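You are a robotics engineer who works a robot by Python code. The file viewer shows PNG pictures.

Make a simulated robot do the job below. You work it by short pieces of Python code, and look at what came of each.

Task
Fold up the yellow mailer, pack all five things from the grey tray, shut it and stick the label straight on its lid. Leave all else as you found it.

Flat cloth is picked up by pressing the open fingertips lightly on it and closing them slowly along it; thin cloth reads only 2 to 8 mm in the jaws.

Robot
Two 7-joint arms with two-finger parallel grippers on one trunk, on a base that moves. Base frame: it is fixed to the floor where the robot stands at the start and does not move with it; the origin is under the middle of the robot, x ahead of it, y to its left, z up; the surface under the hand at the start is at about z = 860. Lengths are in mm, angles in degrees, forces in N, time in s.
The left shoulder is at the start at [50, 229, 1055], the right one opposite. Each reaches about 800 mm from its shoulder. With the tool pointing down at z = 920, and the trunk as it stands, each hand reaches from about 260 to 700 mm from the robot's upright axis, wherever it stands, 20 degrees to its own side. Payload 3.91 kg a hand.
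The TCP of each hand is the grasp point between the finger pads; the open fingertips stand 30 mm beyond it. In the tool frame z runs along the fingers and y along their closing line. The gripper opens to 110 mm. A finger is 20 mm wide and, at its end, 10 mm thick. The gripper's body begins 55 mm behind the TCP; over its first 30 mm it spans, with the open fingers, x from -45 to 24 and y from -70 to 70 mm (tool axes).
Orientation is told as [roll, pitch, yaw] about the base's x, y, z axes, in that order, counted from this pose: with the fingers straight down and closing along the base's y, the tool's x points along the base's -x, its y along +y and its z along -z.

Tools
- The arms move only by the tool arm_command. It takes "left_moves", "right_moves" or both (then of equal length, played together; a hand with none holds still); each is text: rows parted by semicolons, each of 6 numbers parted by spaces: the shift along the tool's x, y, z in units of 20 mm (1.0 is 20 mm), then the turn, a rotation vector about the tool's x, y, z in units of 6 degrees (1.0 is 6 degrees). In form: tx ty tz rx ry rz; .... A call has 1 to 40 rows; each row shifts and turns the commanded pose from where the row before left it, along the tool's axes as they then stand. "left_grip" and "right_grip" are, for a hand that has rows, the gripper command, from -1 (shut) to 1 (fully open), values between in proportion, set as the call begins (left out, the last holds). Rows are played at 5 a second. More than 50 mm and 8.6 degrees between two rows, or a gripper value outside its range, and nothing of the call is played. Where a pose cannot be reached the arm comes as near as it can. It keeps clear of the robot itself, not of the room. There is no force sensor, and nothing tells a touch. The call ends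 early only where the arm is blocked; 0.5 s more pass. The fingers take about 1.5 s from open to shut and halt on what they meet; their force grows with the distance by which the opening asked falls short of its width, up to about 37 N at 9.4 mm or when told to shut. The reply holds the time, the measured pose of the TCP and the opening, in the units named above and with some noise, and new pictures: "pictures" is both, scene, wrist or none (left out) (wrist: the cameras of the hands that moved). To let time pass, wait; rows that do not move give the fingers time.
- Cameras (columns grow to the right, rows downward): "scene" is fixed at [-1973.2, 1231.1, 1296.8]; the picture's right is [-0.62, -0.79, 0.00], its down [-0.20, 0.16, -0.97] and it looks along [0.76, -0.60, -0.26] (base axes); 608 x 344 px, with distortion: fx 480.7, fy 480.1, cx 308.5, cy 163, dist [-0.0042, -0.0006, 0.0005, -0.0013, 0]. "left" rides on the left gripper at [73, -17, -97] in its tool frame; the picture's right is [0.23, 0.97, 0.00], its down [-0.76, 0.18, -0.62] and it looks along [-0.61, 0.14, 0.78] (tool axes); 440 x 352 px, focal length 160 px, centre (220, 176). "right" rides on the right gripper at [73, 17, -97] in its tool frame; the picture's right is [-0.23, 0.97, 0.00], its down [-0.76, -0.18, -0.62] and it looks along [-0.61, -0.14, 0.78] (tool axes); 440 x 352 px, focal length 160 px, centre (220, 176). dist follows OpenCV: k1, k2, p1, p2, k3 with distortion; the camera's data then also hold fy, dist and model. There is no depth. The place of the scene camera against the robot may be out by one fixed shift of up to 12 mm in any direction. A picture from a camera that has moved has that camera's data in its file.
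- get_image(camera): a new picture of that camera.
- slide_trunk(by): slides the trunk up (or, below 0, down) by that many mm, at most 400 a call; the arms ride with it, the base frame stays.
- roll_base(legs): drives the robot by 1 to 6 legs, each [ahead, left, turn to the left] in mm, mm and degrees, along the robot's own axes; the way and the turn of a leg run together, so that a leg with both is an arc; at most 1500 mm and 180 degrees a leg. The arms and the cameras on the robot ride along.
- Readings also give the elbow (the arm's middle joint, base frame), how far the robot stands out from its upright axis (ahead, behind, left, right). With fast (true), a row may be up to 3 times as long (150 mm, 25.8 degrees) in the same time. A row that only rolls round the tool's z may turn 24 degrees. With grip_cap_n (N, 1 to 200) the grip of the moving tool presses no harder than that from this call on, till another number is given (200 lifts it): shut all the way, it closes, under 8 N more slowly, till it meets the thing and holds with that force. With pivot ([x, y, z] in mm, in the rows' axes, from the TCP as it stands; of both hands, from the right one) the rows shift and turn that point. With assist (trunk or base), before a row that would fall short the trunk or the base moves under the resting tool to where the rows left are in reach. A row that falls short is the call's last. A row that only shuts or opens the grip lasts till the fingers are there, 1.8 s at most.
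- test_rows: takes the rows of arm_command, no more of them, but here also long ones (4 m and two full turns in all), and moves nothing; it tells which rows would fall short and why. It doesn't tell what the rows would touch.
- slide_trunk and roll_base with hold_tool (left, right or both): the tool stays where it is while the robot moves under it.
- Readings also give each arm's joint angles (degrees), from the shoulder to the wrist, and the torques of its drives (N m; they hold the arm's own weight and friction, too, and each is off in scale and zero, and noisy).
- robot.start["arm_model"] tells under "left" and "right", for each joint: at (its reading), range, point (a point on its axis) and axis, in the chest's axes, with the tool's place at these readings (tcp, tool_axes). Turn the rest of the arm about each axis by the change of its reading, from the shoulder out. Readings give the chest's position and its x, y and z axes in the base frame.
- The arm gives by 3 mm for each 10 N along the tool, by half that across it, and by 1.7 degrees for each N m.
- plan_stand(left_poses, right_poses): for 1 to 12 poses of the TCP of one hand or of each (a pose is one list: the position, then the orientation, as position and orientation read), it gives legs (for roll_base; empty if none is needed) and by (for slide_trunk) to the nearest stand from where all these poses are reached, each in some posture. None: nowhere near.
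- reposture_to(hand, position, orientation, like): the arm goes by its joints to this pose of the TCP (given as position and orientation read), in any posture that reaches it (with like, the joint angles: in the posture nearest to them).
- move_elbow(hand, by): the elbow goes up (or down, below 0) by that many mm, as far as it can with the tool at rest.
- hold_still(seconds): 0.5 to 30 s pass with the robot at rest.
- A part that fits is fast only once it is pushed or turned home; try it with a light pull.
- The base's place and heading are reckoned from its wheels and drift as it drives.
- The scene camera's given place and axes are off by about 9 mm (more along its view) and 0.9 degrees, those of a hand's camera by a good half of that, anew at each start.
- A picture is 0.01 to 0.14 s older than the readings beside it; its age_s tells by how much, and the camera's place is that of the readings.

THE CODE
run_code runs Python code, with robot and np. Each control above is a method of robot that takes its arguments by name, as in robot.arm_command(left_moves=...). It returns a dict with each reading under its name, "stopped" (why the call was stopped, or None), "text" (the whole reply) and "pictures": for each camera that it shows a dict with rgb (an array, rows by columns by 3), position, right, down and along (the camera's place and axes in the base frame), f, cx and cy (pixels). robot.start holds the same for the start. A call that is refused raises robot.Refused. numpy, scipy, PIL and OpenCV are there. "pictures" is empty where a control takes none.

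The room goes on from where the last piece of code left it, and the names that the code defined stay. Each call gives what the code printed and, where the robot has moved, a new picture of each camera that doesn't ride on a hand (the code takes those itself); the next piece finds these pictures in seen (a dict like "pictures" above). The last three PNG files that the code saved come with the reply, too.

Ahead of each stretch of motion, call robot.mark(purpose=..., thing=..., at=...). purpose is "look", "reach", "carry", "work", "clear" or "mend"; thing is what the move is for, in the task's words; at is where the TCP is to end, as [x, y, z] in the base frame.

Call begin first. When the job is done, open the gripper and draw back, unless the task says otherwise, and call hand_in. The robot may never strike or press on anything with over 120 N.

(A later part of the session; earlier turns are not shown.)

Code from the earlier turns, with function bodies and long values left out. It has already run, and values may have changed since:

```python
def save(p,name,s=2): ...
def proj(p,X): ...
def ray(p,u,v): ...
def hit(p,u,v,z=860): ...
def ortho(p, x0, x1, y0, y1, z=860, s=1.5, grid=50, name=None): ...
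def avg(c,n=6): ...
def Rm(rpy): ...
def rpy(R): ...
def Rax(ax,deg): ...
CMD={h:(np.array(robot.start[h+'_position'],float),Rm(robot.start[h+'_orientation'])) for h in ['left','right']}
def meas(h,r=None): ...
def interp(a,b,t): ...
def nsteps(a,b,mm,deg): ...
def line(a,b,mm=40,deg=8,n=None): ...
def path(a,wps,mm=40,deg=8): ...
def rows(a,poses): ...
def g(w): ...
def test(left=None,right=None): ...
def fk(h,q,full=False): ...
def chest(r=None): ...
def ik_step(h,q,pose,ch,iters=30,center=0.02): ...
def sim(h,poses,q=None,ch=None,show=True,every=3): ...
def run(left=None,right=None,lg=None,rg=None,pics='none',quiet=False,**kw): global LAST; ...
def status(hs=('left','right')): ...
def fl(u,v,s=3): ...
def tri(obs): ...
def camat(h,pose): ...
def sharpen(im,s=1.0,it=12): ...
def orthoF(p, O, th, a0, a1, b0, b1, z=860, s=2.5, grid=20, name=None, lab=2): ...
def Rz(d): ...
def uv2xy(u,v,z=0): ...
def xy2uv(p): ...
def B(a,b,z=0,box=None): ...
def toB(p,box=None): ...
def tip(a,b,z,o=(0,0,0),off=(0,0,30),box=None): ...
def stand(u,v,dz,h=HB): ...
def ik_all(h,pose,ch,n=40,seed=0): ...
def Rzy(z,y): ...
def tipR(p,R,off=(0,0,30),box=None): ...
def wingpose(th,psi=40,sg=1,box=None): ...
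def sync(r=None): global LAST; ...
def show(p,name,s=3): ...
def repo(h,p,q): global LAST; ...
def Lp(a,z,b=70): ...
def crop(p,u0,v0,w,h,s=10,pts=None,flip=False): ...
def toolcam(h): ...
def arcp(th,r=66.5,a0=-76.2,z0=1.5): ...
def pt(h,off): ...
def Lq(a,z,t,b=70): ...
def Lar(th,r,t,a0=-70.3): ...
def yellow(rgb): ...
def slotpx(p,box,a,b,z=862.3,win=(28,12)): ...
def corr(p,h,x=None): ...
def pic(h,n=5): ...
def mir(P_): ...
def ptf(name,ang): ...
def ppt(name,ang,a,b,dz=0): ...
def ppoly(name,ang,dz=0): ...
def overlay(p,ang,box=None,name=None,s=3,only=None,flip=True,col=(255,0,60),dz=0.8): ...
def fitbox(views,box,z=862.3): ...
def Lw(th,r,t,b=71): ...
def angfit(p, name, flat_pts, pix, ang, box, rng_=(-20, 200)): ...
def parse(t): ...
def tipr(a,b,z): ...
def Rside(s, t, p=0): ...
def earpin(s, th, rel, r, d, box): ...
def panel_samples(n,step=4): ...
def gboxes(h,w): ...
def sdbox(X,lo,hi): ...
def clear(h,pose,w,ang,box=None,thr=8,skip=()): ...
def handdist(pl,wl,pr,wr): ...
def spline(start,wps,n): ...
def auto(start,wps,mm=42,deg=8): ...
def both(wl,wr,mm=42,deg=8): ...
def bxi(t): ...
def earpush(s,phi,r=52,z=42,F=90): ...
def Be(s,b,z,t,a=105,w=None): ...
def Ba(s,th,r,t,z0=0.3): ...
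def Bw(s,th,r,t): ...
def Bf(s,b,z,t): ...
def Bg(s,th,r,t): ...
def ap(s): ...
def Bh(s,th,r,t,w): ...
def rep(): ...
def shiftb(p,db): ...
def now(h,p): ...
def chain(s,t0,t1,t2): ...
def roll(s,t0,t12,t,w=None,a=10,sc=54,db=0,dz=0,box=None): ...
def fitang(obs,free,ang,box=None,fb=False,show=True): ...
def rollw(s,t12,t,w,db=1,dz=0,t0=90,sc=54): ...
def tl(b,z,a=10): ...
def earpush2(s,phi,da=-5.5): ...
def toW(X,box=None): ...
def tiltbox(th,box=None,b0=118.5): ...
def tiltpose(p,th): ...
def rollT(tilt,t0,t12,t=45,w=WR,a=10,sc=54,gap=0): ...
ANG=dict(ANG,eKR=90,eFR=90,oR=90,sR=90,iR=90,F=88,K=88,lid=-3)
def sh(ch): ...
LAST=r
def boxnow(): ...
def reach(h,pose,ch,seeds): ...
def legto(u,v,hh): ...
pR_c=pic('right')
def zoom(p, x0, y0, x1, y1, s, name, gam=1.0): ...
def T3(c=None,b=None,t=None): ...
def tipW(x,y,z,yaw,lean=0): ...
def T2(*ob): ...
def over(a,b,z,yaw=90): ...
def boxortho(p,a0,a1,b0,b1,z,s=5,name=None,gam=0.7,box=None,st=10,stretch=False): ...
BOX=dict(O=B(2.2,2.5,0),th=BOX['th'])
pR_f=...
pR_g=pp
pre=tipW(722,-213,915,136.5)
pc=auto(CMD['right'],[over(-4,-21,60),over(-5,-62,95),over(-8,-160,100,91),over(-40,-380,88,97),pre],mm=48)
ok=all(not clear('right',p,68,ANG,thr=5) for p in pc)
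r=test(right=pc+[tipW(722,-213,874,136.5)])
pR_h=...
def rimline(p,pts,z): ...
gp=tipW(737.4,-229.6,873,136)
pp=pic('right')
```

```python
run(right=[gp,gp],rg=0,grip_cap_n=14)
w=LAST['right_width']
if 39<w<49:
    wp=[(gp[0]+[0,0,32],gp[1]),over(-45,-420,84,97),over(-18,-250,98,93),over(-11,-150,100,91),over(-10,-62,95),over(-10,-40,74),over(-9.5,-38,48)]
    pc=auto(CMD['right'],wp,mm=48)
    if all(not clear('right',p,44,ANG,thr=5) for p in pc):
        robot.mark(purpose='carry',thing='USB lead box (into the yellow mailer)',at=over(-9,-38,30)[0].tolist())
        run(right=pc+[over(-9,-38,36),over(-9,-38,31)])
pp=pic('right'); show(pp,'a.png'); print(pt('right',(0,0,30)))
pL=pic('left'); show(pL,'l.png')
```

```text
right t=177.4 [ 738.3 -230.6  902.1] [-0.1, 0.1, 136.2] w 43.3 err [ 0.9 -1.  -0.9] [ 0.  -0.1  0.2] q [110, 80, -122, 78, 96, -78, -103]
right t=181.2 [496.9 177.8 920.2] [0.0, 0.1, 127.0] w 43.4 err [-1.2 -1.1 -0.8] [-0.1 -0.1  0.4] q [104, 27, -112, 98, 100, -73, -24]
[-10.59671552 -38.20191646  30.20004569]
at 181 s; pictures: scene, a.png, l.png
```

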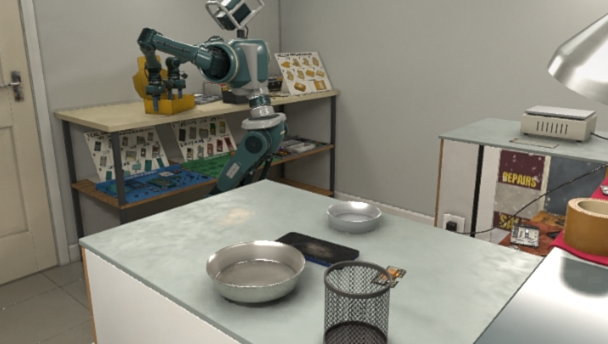

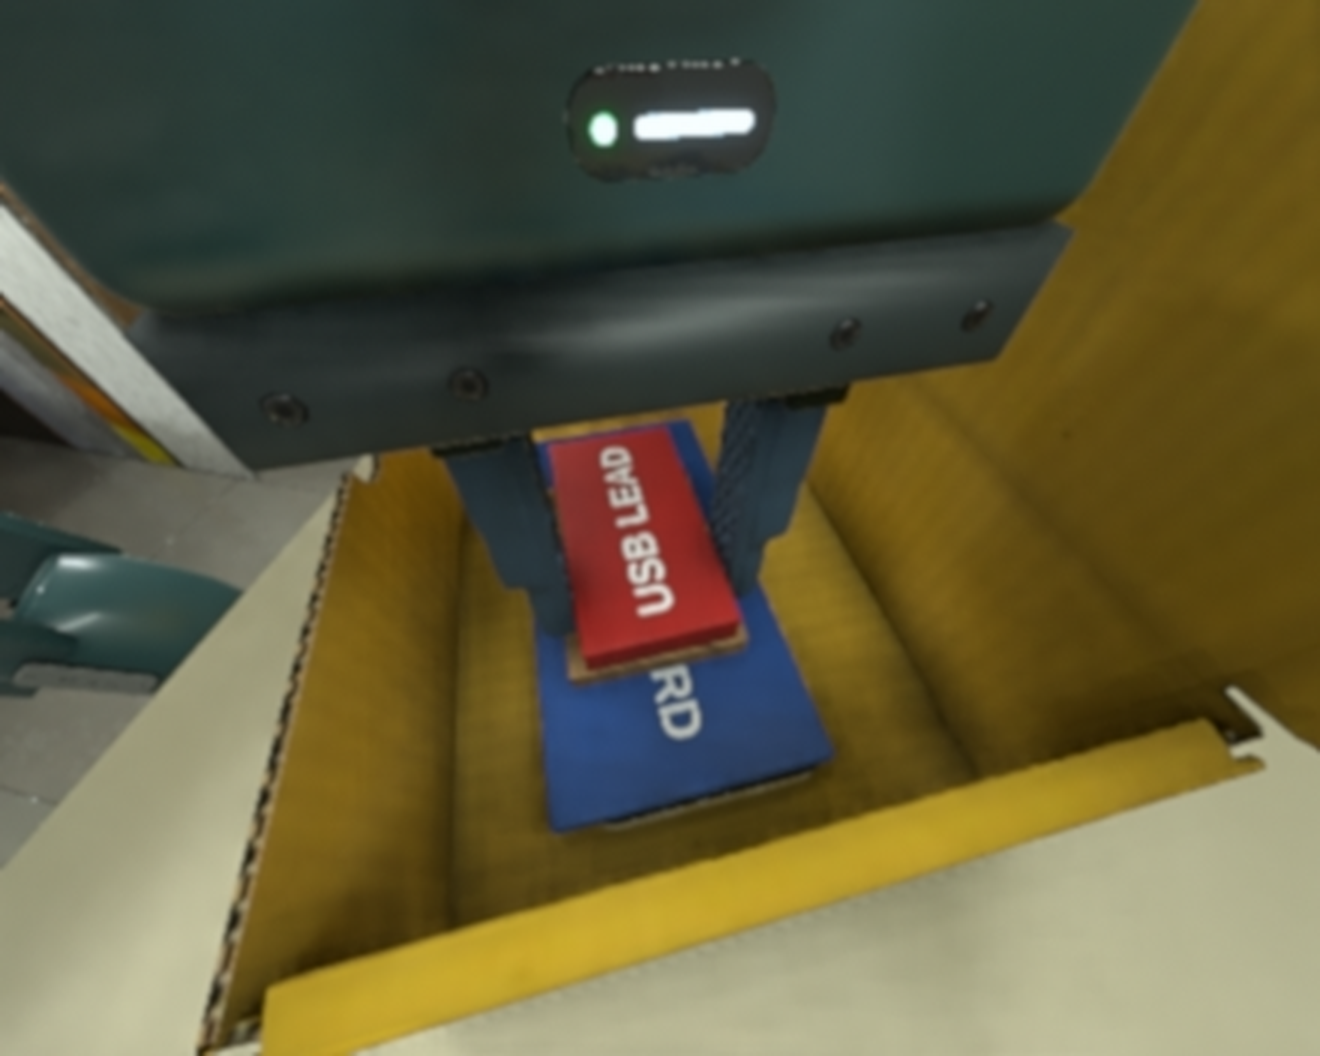

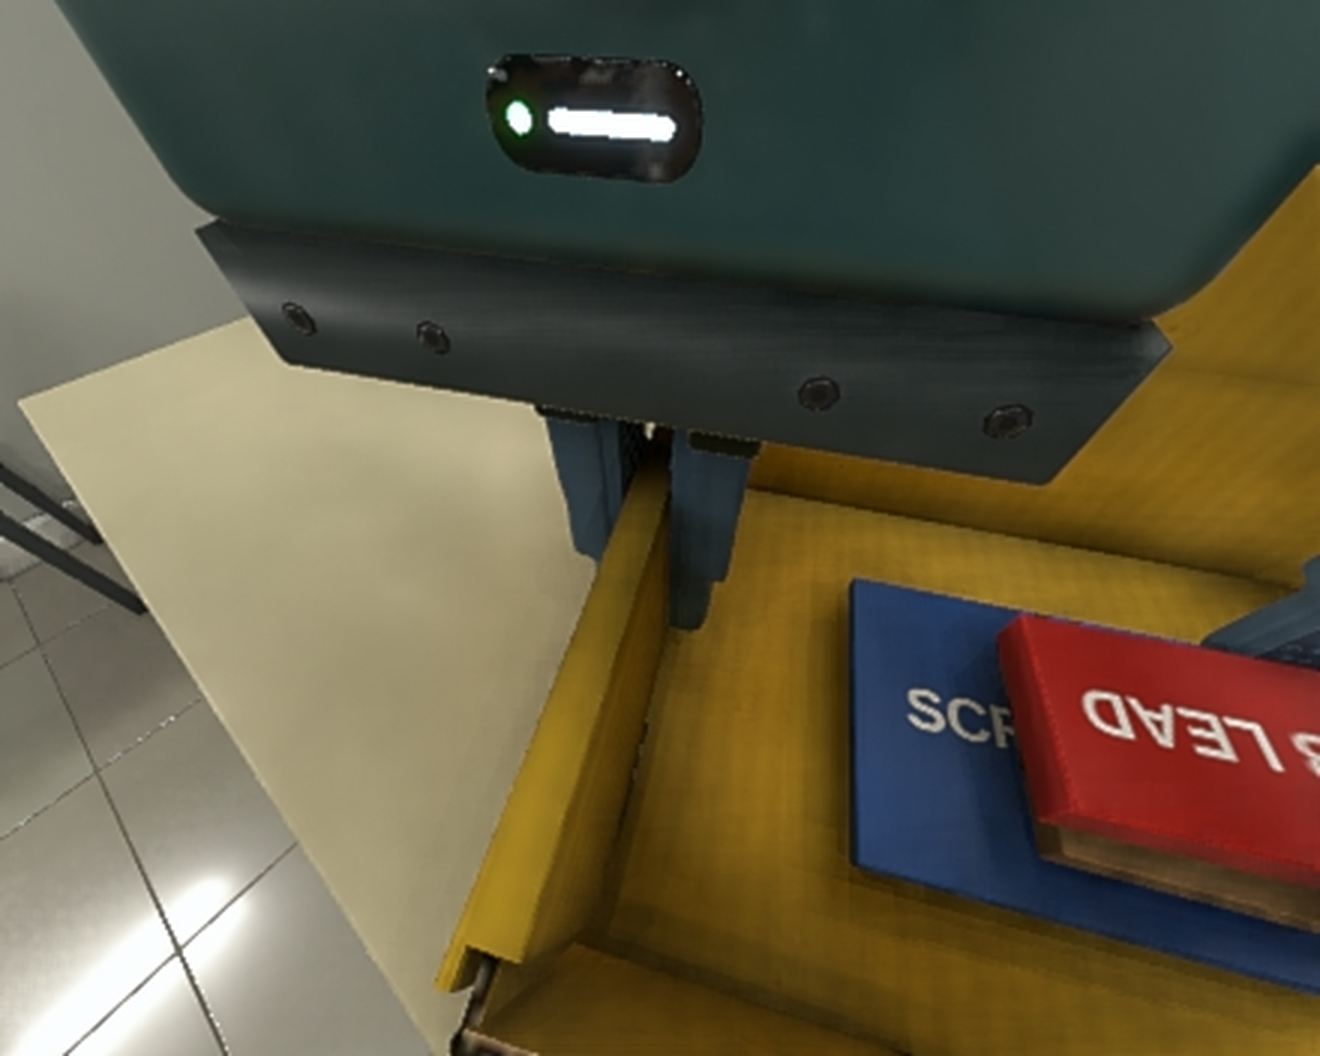

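```python
robot.mark(purpose='clear',thing='USB lead box',at=over(-9,-38,31)[0].tolist())
run(right=[over(-9,-38,31)],rg=62,grip_cap_n=200)
pp=pic('right'); show(pp,'a.png')
up=[over(-9,-39,70),over(-9,-70,95)]
ch=chest(); q0=LAST['right_joint angles']
for yaw,lean in ((27.7,8),(27.7,11),(27.7,14),(27.7,17)):
    for z in (865,915):
        p=tipW(878.2-(z-865)*np.tan(np.radians(lean))*.885,-114.7-(z-865)*np.tan(np.radians(lean))*.465,z,yaw,lean); q,ep,er=ik_step('right',[100,45,-110,40,100,-70,0],p,ch,iters=80); print(yaw,lean,z,q.round(),round(ep,1),round(er,1))
for t in (0,4,8):
    R=Rz(27.7)@Rax([0,1,0],-t)@Rm([0,0,90]); p=(np.array([878.2,-114.7,866])-R@[0,0,30],R); q,ep,er=ik_step('right',[100,45,-110,40,100,-70,-90],p,ch,iters=80); print(t,q.round(),round(ep,1),round(er,1))
```

```text
right t=181.7 [496.9 177.8 920.1] [0.0, 0.1, 127.0] w 62.4 err [-1.2 -1.1 -0.9] [-0.1 -0.1  0.4] q [104, 27, -112, 98, 100, -73, -24]
27.7 8 865 [ 82.  38. -78.  13.  84. -78. -17.] 0.0 0.0
27.7 8 915 [ 88.  46. -83.  28.  86. -83. -10.] 0.0 0.0
27.7 11 865 [ 81.  47. -80.  29.  86. -75.  -9.] 0.0 0.0
27.7 11 915 [ 87.  52. -83.  39.  86. -80.  -5.] 0.0 0.0
27.7 14 865 [ 79.  51. -80.  38.  86. -72.  -6.] 0.0 0.0
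27.7 14 915 [ 86.  56. -83.  47.  86. -77.  -1.] 0.0 0.0
27.7 17 865 [ 78.  55. -80.  44.  86. -69.  -3.] 0.0 0.0
27.7 17 915 [ 84.  60. -82.  53.  86. -74.   1.] 0.0 0.0
0 [  85.   34.  -95.    6.   99.  -84. -110.] 24.8 1.0
4 [  84.   34.  -86.    6.   90.  -81. -110.] 12.5 0.2
8 [  82.   39.  -78.   14.   84.  -78. -107.] 0.0 0.0
at 182 s; pictures: scene, a.png
```

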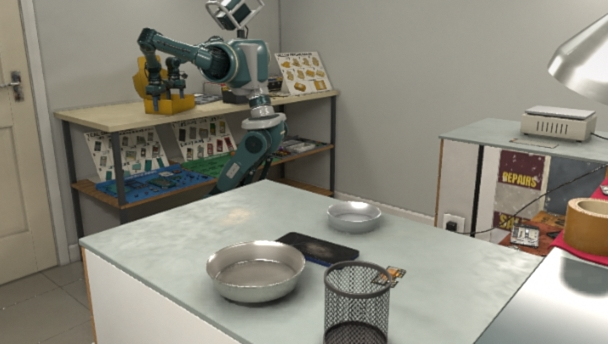

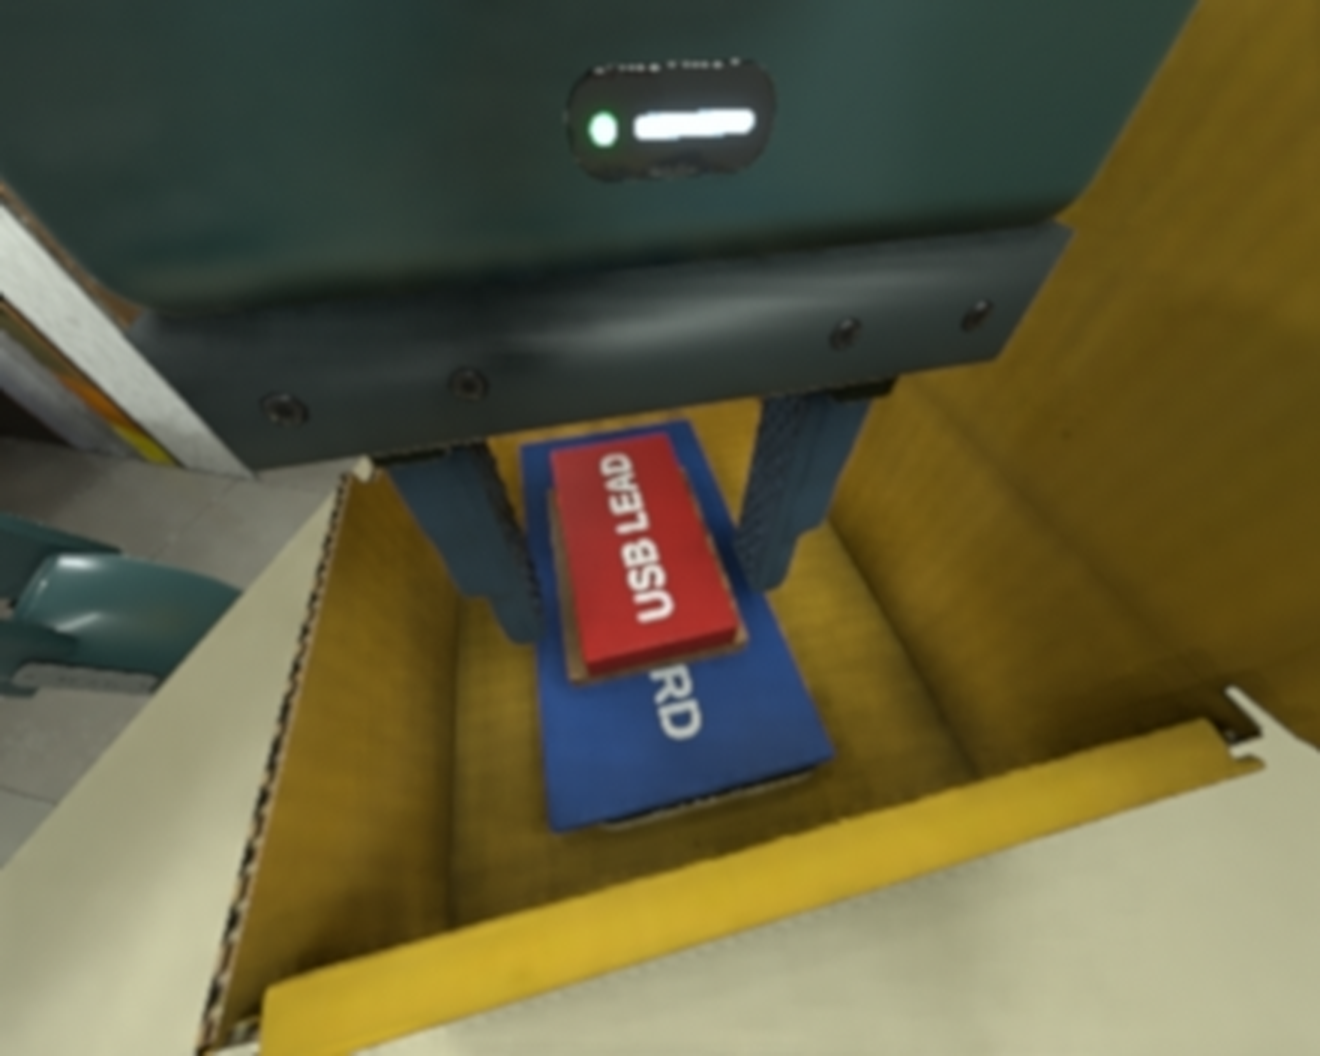

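```python
def cardpose(z,dx=0,dy=0,x=878.2,y=-114.7,yaw=27.7,lean=14):
    t=(z-868)*np.tan(np.radians(lean)); return tipW(x+dx-t*np.cos(np.radians(yaw)),y+dy-t*np.sin(np.radians(yaw)),z,yaw,lean)
pre=cardpose(908)
pc=auto(CMD['right'],[over(-9,-40,72),over(-10,-80,95,84),tip(-8,-200,98,(0,-3,58)),tip(50,-370,80,(0,-9,20)),pre],mm=48,deg=8.4)
for p in pc: print(toB(p[0]+p[1]@[0,0,30]).round(0),np.round(rpy(Rz(-BOX['th'])@p[1]),0),clear('right',p,96,ANG,thr=6))
r=test(right=pc+[cardpose(866)])
ok=all(not clear('right',p,96,ANG,thr=3) for p in pc)
if ok and 'every row' in r['text']:
    robot.mark(purpose='reach',thing='warranty card',at=cardpose(866)[0].tolist())
    run(right=pc,rg=96)
    pR_j=pic('right'); show(pR_j,'a.png'); _=ortho(pR_j,790,980,-210,-20,z=870,s=5,grid=20,name='o.png')
```

```text
[ -9. -39.  61.] [ 0.  0. 90.] []
[-10. -58.  88.] [ 0.  0. 87.] []
[-10. -97.  96.] [-0. -0. 80.] []
[ -11. -133.   97.] [-0. -1. 72.] []
[ -11. -170.   98.] [-0. -2. 65.] []
[  -7. -205.   98.] [-0. -3. 57.] []
[   1. -240.   97.] [-0. -4. 49.] []
[  12. -274.   93.] [-0. -6. 41.] []
[  25. -309.   89.] [-0. -7. 34.] []
[  39. -344.   84.] [-0. -8. 26.] []
[  53. -378.   79.] [-0. -9. 18.] []
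[  69. -413.   72.] [ -0. -11.  10.] []
[  85. -447.   63.] [ -0. -12.   3.] []
[ 102. -482.   53.] [ -0. -13.  -5.] []
[ 111. -499.   48.] [  0. -14.  -9.] []
every row is in reach
right t=185.2 [ 865.1 -120.4  937.7] [0.2, -13.9, 28.1] w 96.1 err [2.2 2.3 0.6] [0.1 0.2 0.4] q [100, 53, -117, 44, 109, -68, -4]
at 185 s; pictures: scene, a.png, o.png
```

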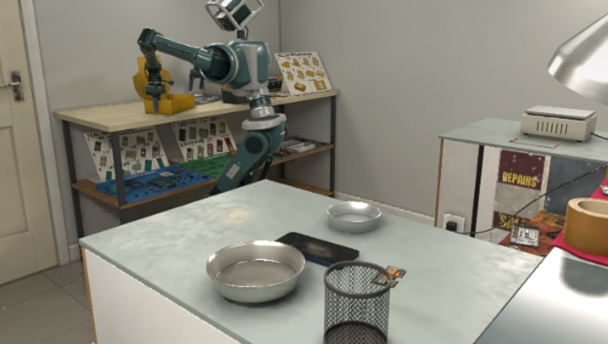

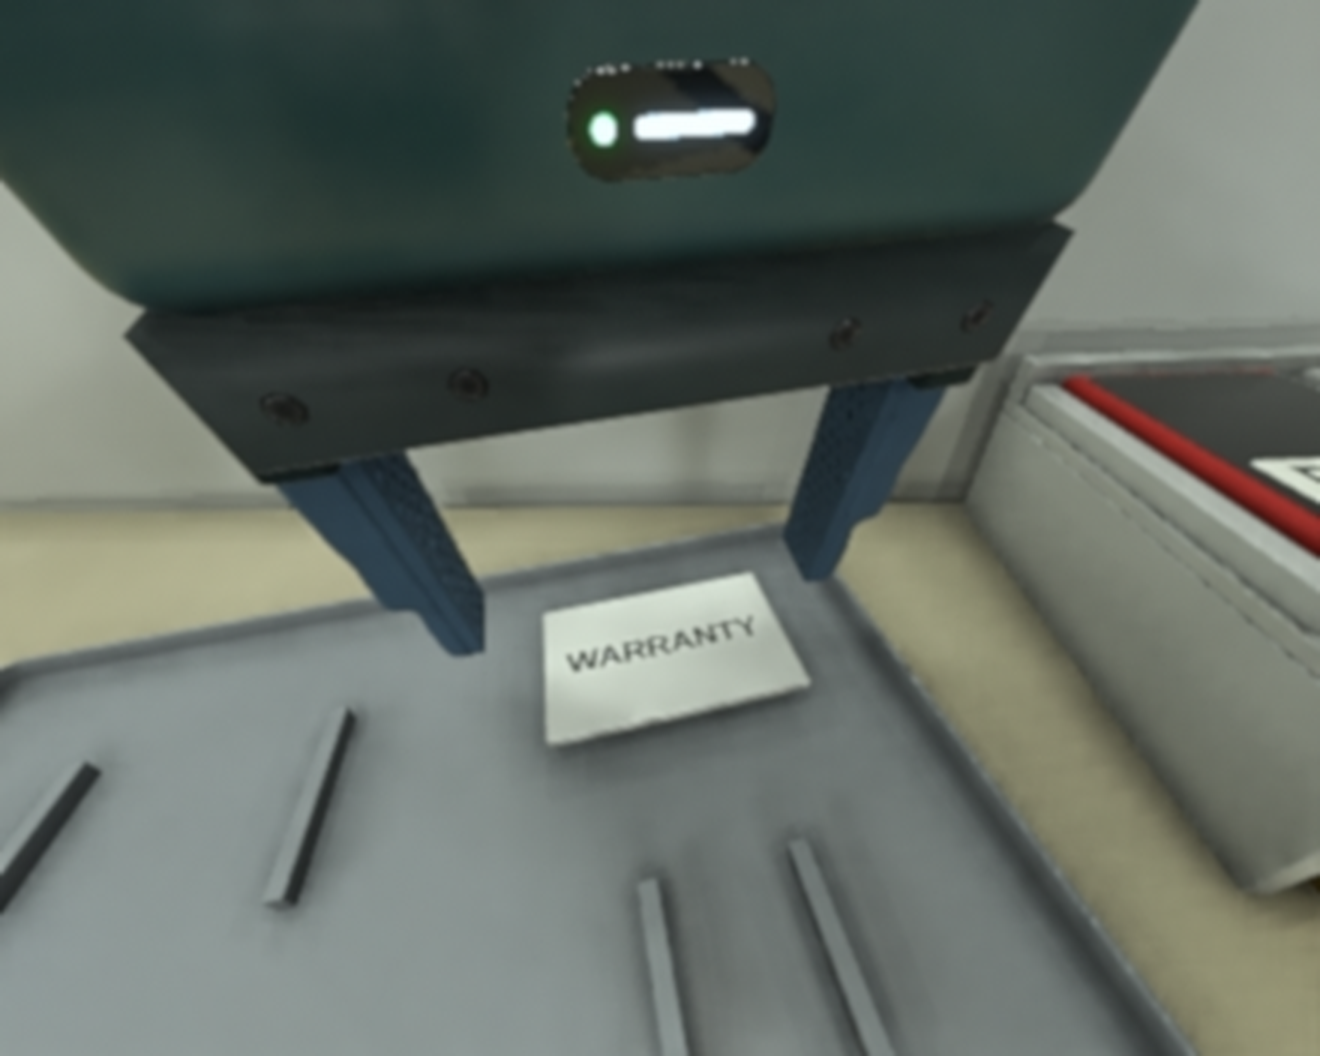

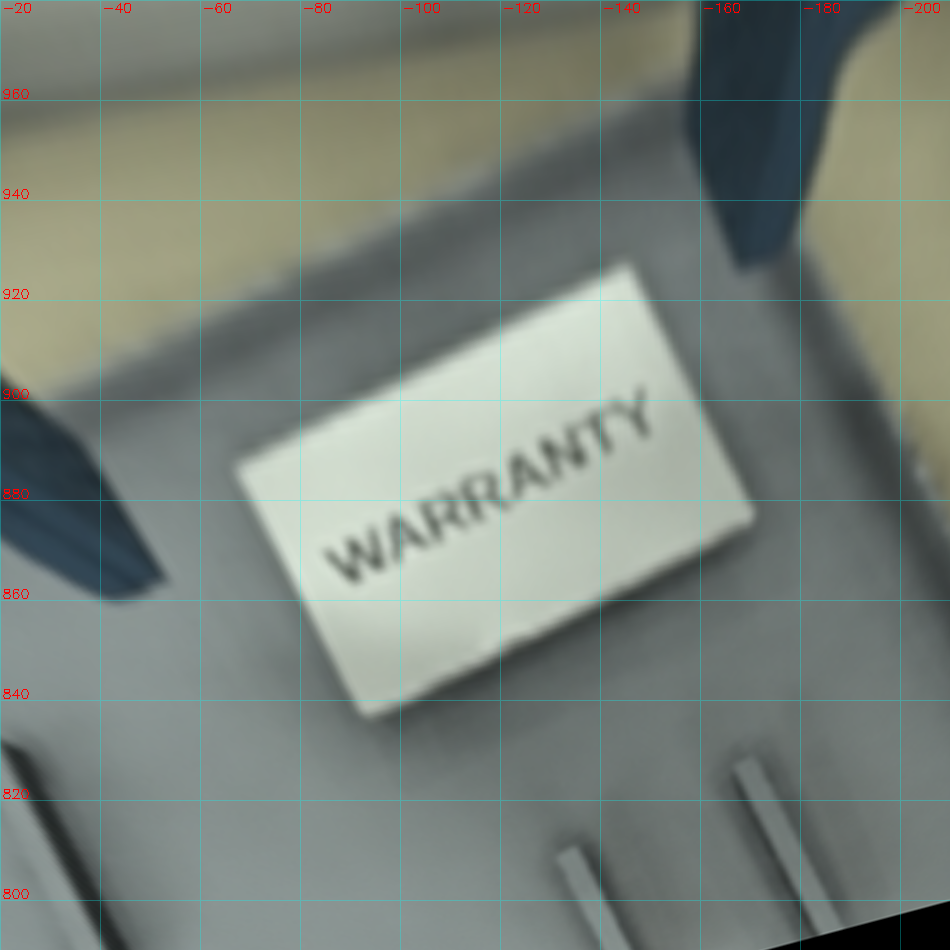

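```python
cp=lambda z: cardpose(z,x=879,y=-121,yaw=27.2)
gp=cp(866.8)
run(right=[cp(889),cp(874),gp],rg=104)
pp=pic('right'); show(pp,'a.png')
m=meas('right')
for q in ((545,612),): pass
```

```text
right t=186.1 [ 872.5 -123.1  896.9] [0.2, -13.9, 27.2] w 104.4 err [-0.3  1.1  1. ] [0.1 0.2 0. ] q [93, 51, -114, 38, 111, -64, -7]
at 186 s; pictures: scene, a.png
```

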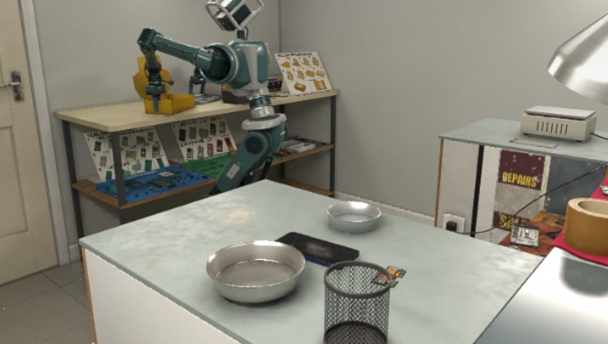

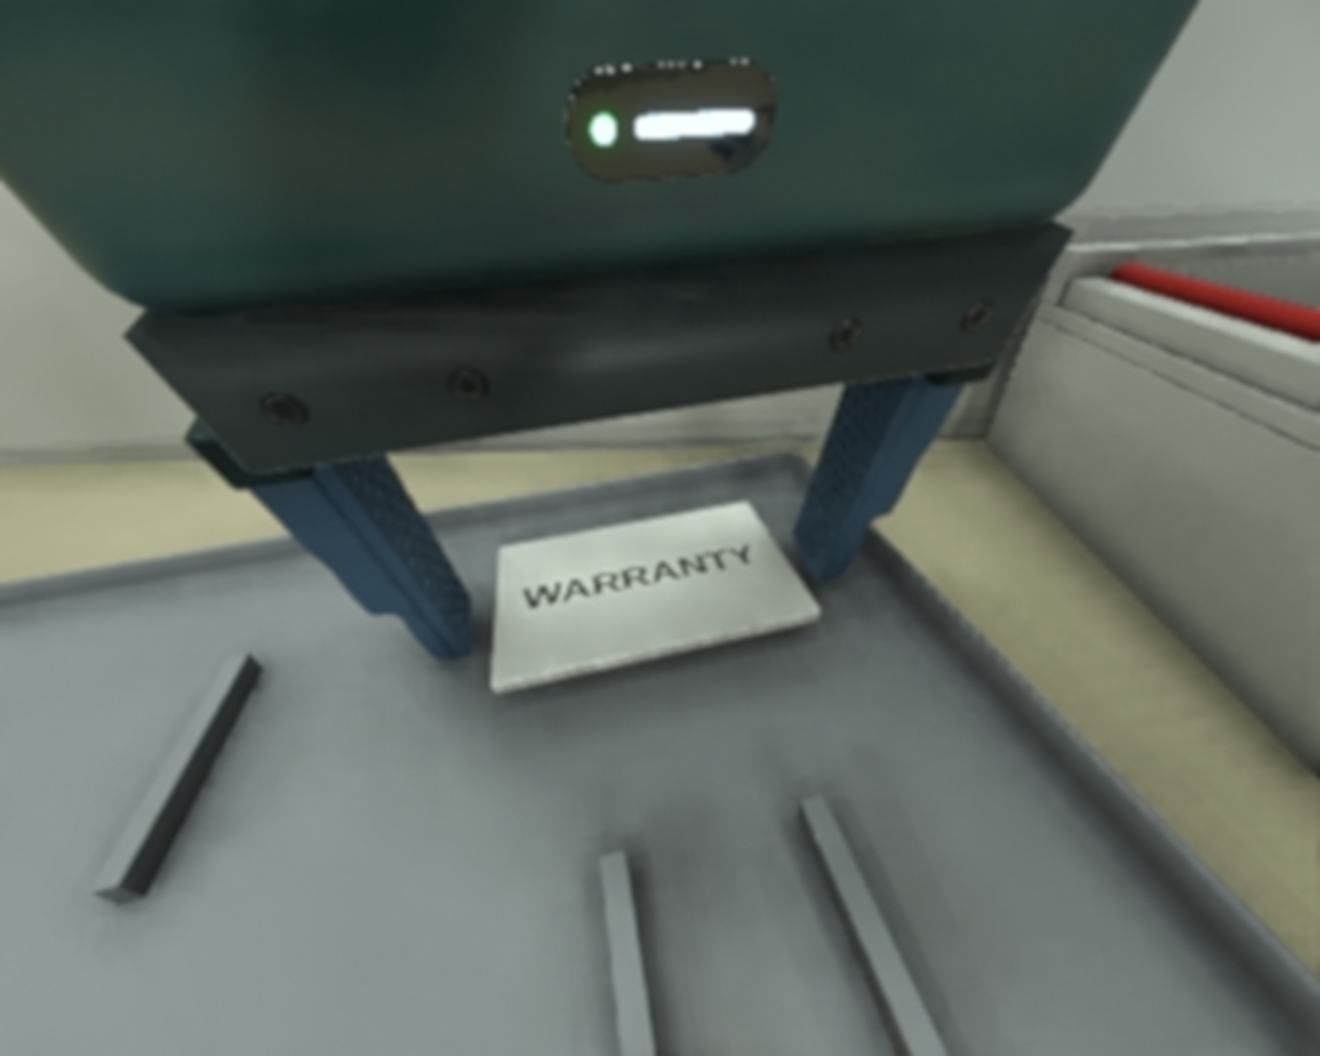

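```python
g2=cp(866)
run(right=[g2,g2],rg=0,grip_cap_n=10)
w=LAST['right_width']
oc=lambda a,b,z,y=0: tip(a,b,z,(0,-14,y))
if 82<w<92:
    wp=[cp(896),oc(70,-430,82,-7),oc(10,-260,99,-3),oc(-10,-150,100),oc(-10,-62,95),oc(-10,-39,76),oc(-9.5,-37,56)]
    pc=auto(CMD['right'],wp,mm=48)+[oc(-9.5,-37,48),oc(-9.5,-37,44)]
    print([handdist(CMD['left'],9,p,87) for p in pc[-5:]],[clear('right',p,87,ANG,thr=5) for p in pc]); r=test(right=pc)
    if all(not clear('right',p,87,ANG,thr=5) for p in pc) and 'every row' in r['text']:
        robot.mark(purpose='carry',thing='warranty card (into the yellow mailer)',at=pc[-1][0].tolist())
        run(right=pc)
pp=pic('right'); overlay(pp,ANG,BOX,'a.png'); print(pt('right',(0,0,30)))
pL=pic('left'); show(pL,'l.png')
```

```text
right t=188.1 [ 872.9 -122.9  896.6] [0.1, -14.0, 27.2] w 85.5 err [-0.1  1.2  1.5] [0.1 0.  0. ] q [93, 51, -114, 38, 111, -64, -7]
[50.4, 15.5, 13.2, 11.4, 11.2] [[], [], [], [], [], [], [], [], [], [], [], [], [], [], [], []]
every row is in reach
right t=191.7 [491.4 177.  935.3] [0.1, -13.9, 36.8] w 85.5 err [0.1 2.  2.2] [0.  0.1 0.2] q [110, 29, -116, 110, 87, -66, 80]
[ -8.28295345 -35.43505899  46.17854991]
at 192 s; pictures: scene, a.png, l.png
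```

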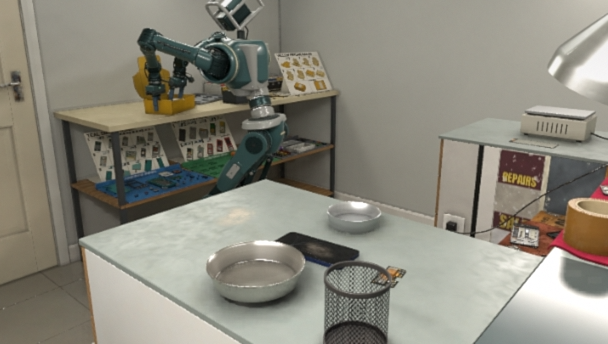

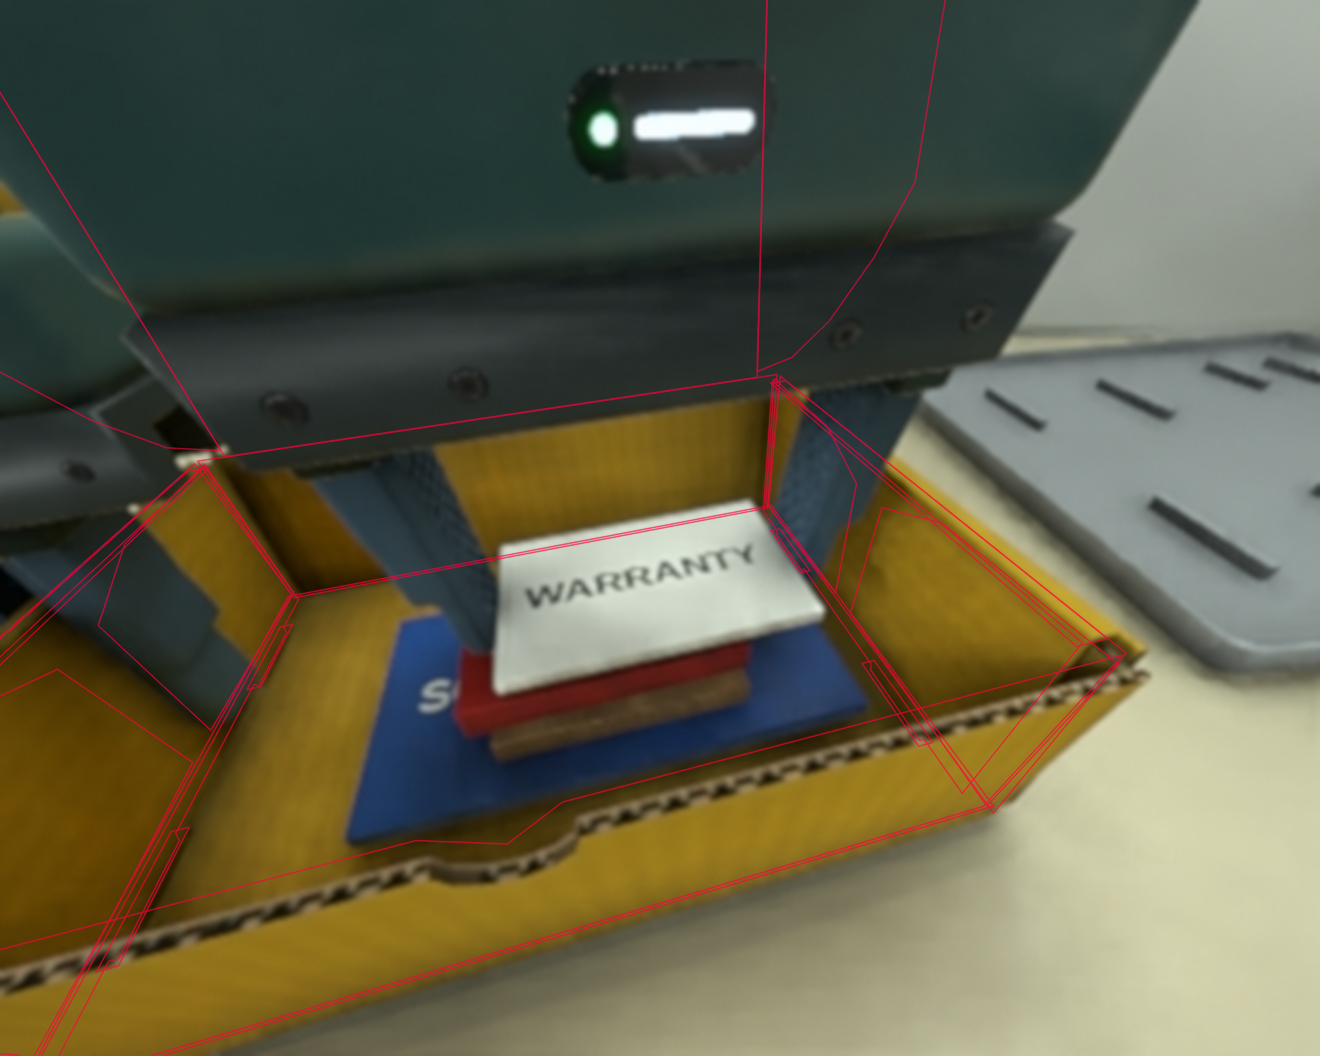

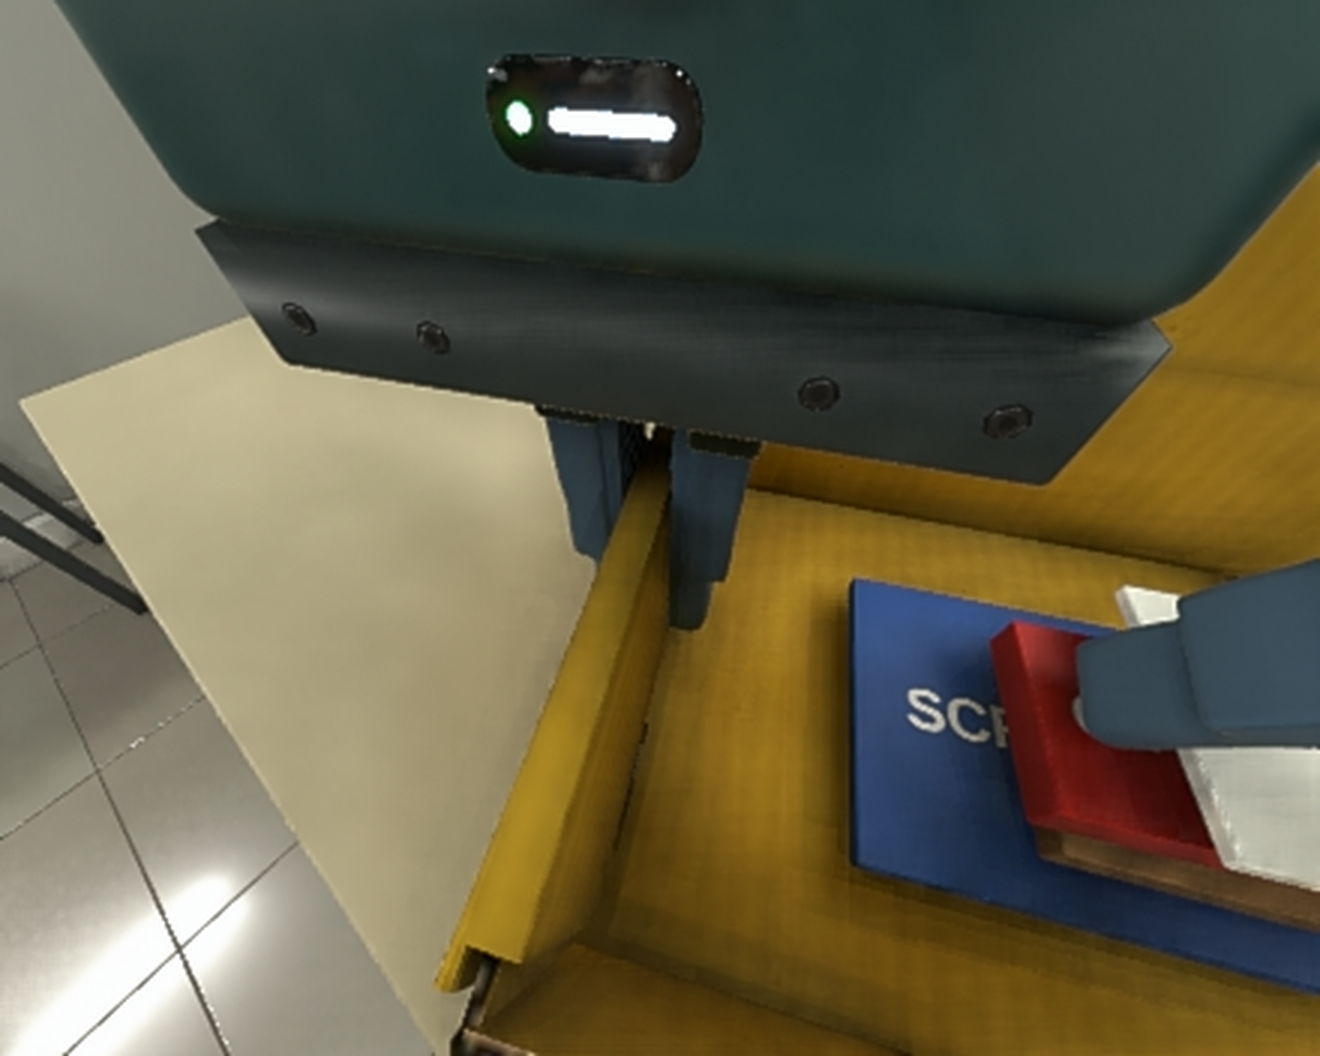

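```python
robot.mark(purpose='clear',thing='warranty card',at=oc(-9.5,-37,45)[0].tolist())
run(right=[oc(-9.5,-37,45)],rg=98,grip_cap_n=200)
pp=pic('right'); overlay(pp,ANG,BOX,'a.png')
ANG=dict(ANG,F=87,K=88,lid=-3.5)
def lidR(ang=None):
    ang=ang or ANG; return Rax([0,1,0],90-ang['K']-ang['lid'])
def wingpose(s,phi,w,r=52,l=78,gap=0,lean=60,ang=None,dn=0):
    ang=ang or ANG; n='wL' if s>0 else 'wR'; A=dict(ang,**{n:phi})
    if phi<90: p=ppt(n,A,146.5+l,s*(106+r),-1.35-gap); off=(-9,-s*(w/2+10),30)
    else: p=ppt(n,A,146.5+l,s*(106+r-10),-1.35-gap); off=(-9,-s*w/2,30)
    return tipR(p+[dn,0,0],lidR(ang)@Rax([1,0,0],-s*lean)@Rm([0,0,-90*s]),off)
WW=46
st=wingpose(-1,0,WW,gap=8)
o2=wingpose(-1,0,WW,r=85,gap=2)
o1=tipR((25,-205,140),Rax([1,0,0],42)@Rm([0,0,62]))
pc=auto(CMD['right'],[oc(-14,-40,84),tipR((-12,-95,112),Rax([1,0,0],10)@Rm([0,-11,15])),o1,o2,st],mm=48,deg=8.4)
for i,p in enumerate(pc): print(toB(p[0]+p[1]@[0,0,30]).round(0),np.round(rpy(Rz(-BOX['th'])@p[1]),0),clear('right',p,98 if i<2 else WW,ANG,thr=7),handdist(CMD['left'],9,p,98))
arc=[wingpose(-1,f,WW) for f in (0,15,30,45,60,75,90,100)]
_=test(right=pc+arc+[wingpose(-1,125,36),wingpose(-1,150,23)])
```

```text
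right t=192.4 [492.3 176.  935.5] [0.1, -13.9, 36.8] w 98.6 err [1.  1.  1.4] [0.  0.1 0.2] q [110, 29, -116, 110, 87, -66, 80]
[-13. -38.  76.] [ -0. -14.  -0.] [] 14.7
[-16. -52.  97.] [  3. -14.   4.] [] 33.3
[-14. -83. 108.] [  8. -13.  10.] [] 67.3
[ -10. -106.  115.] [ 12. -15.  16.] [] 92.6
[  -6. -126.  121.] [ 14. -18.  22.] [] 115.6
[  -3. -145.  127.] [ 17. -21.  29.] [] 139.4
[   1. -163.  131.] [ 19. -25.  35.] [] 163.0
[   6. -179.  135.] [ 21. -28.  41.] [] 185.0
[  14. -194.  138.] [ 22. -32.  48.] [] 205.5
[  25. -205.  140.] [ 23. -36.  54.] [] 224.1
[  47. -212.  140.] [ 22. -43.  60.] [] 237.3
[  79. -214.  139.] [ 19. -49.  66.] [] 244.7
[ 108. -207.  138.] [ 15. -56.  74.] [] 243.3
[ 125. -185.  138.] [ 11. -60.  81.] [] 226.2
[ 128. -163.  138.] [ 11. -60.  81.] [] 203.5
every row is in reach
at 192 s; pictures: scene, a.png
```

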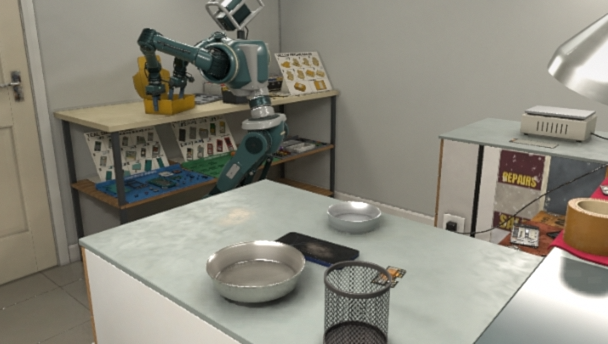

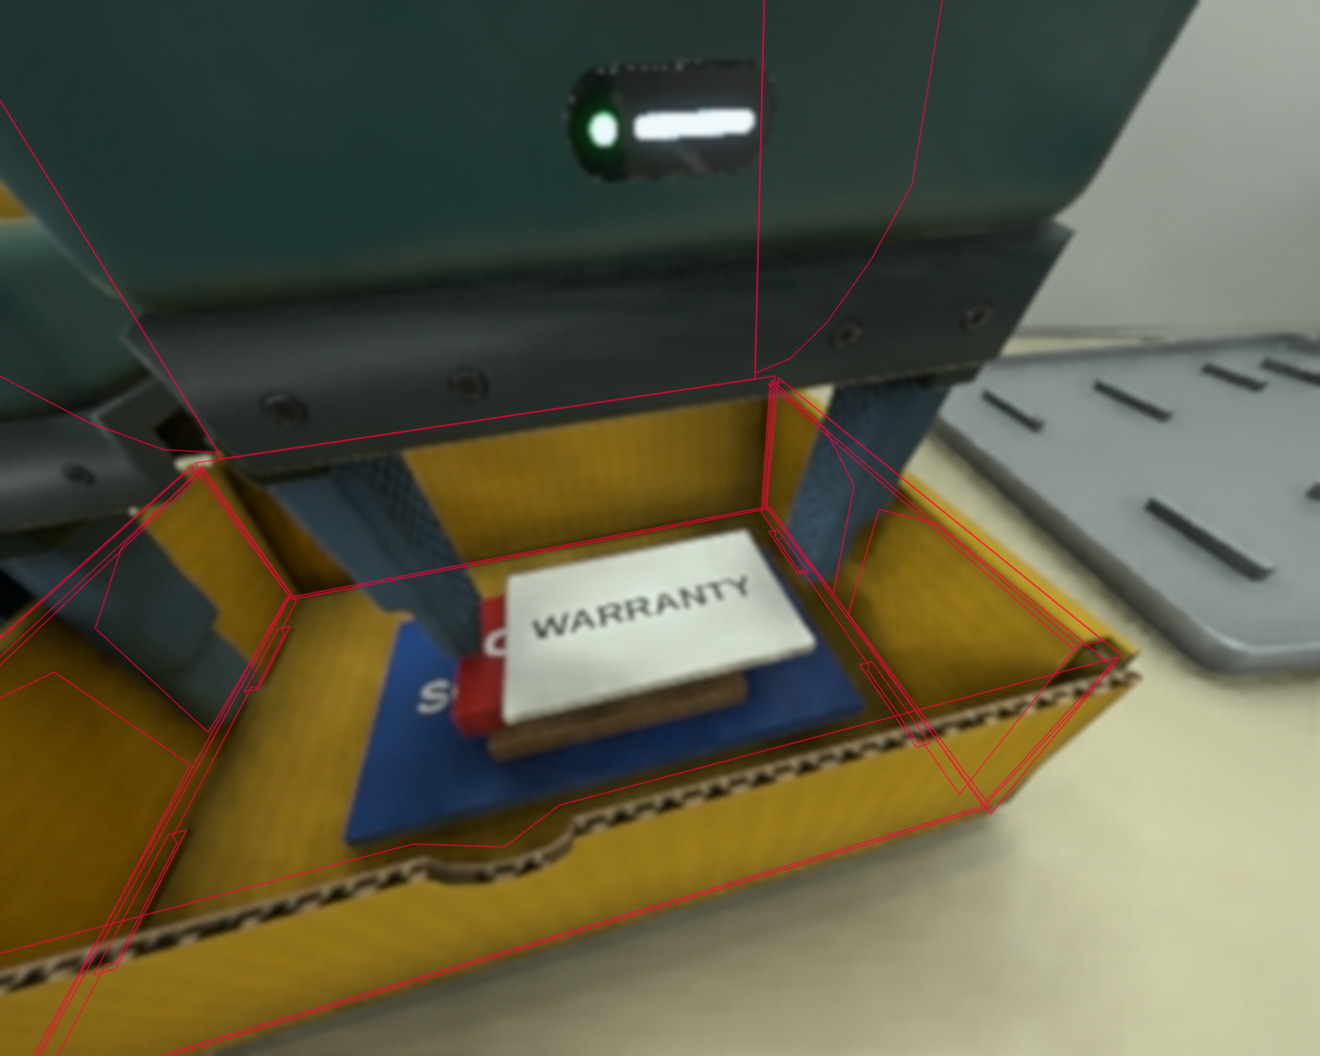

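```python
c=[clear('right',p,98,ANG,thr=6) for p in pc[:10]]; print(c)
if not any(c):
    robot.mark(purpose='reach',thing='yellow mailer (right wing of the lid)',at=st[0].tolist())
    run(right=pc[:10])
    pR_k=pic('right'); overlay(pR_k,ANG,BOX,'a.png')
```

```text
[[], [], [], [], [], [], [], [], [], []]
right t=194.9 [ 636.2   48.9 1022.5] [23.1, -36.5, 91.2] w 98.6 err [-0.5 -0.1  0.2] [0.3 0.2 0.4] q [98, 63, -97, 83, 134, -77, -46]
at 195 s; pictures: scene, a.png
```

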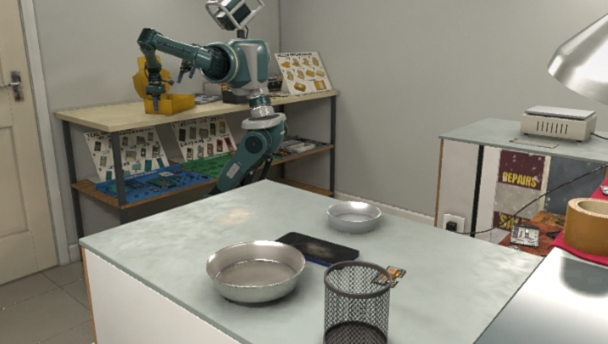

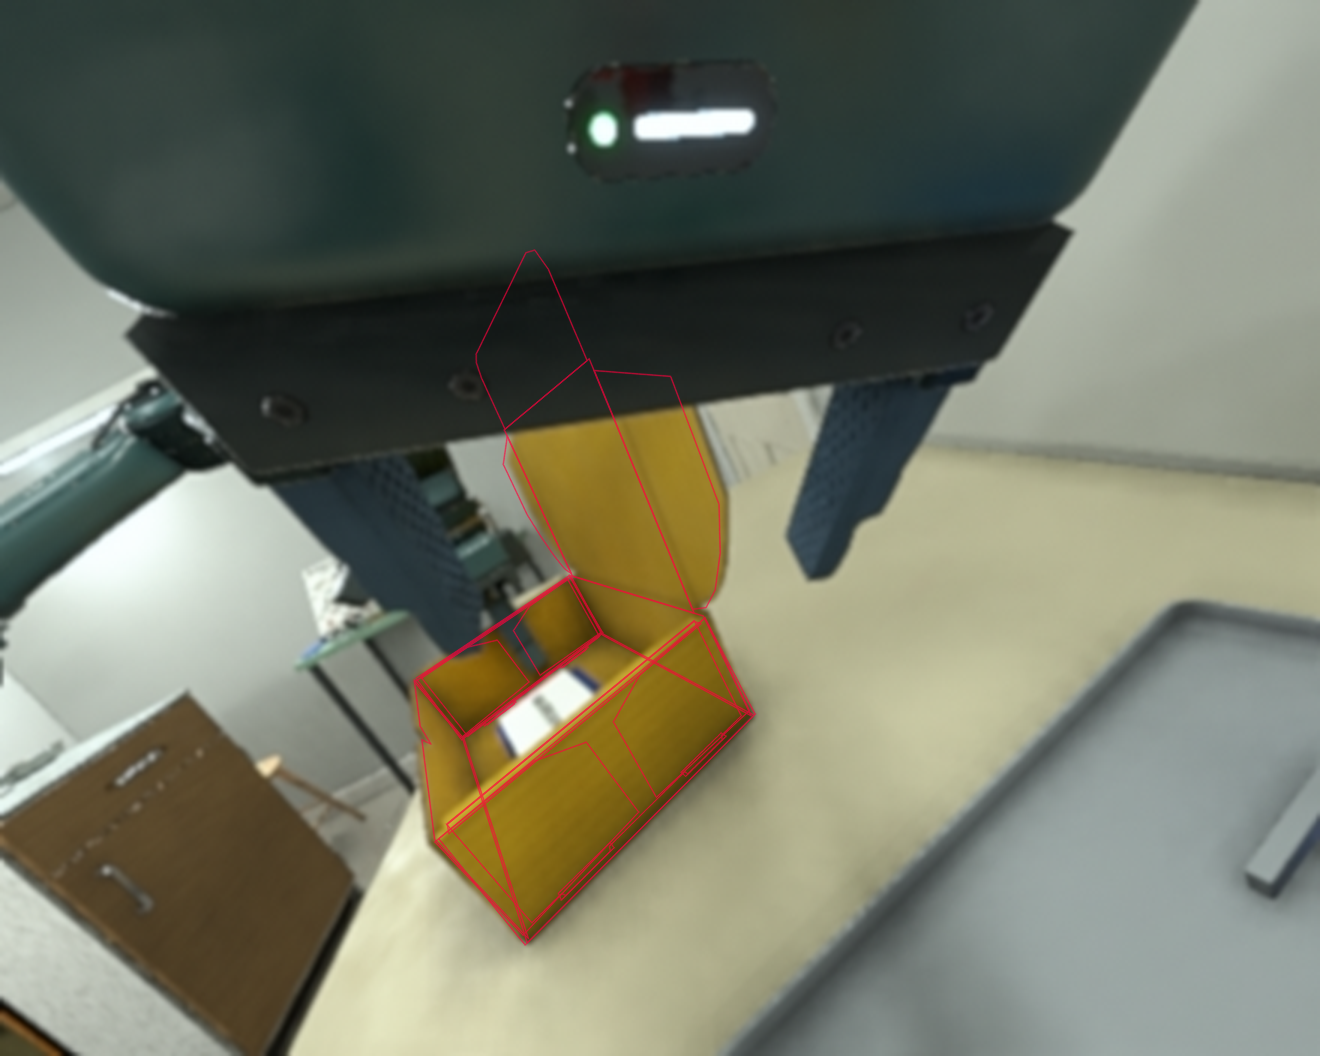

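```python
ANG['lid']=-5
st=wingpose(-1,0,WW,gap=7); o2=wingpose(-1,0,WW,r=85,gap=2)
pc2=auto(CMD['right'],[o2,st],mm=48,deg=8.4)
print([clear('right',p,98 if i<1 else 70 if i<2 else WW,ANG,thr=6) for i,p in enumerate(pc2)])
run(right=pc2,rg=WW)
pp=pic('right'); overlay(pp,ANG,BOX,'a.png')
arc=[wingpose(-1,f,WW) for f in (4,18,33,48,63,78,90,100)]
robot.mark(purpose='work',thing='yellow mailer (fold right wing of the lid)',at=wingpose(-1,150,23)[0].tolist())
run(right=arc)
pp=pic('right'); overlay(pp,dict(ANG,wR=100),BOX,'b.png'); pL=pic('left'); overlay(pL,dict(ANG,wR=100),BOX,'l.png')
```

```text
[[], [], [], [], [], []]
right t=196.5 [ 698.4  141.8 1008.9] [13.8, -59.5, 114.6] w 45.7 err [-1.1  0.8 -2.4] [ 0.2  0.1 -0.1] q [84, 35, -81, 36, 143, -93, -84]
right t=198.4 [ 618.5  151.6 1018.2] [13.4, -59.4, 115.3] w 45.6 err [ 1.4 -0.4 -0.4] [ 0.2 -0.1  0.3] q [78, 48, -74, 71, 139, -77, -70]
at 198 s; pictures: scene, a.png, b.png, l.png
```

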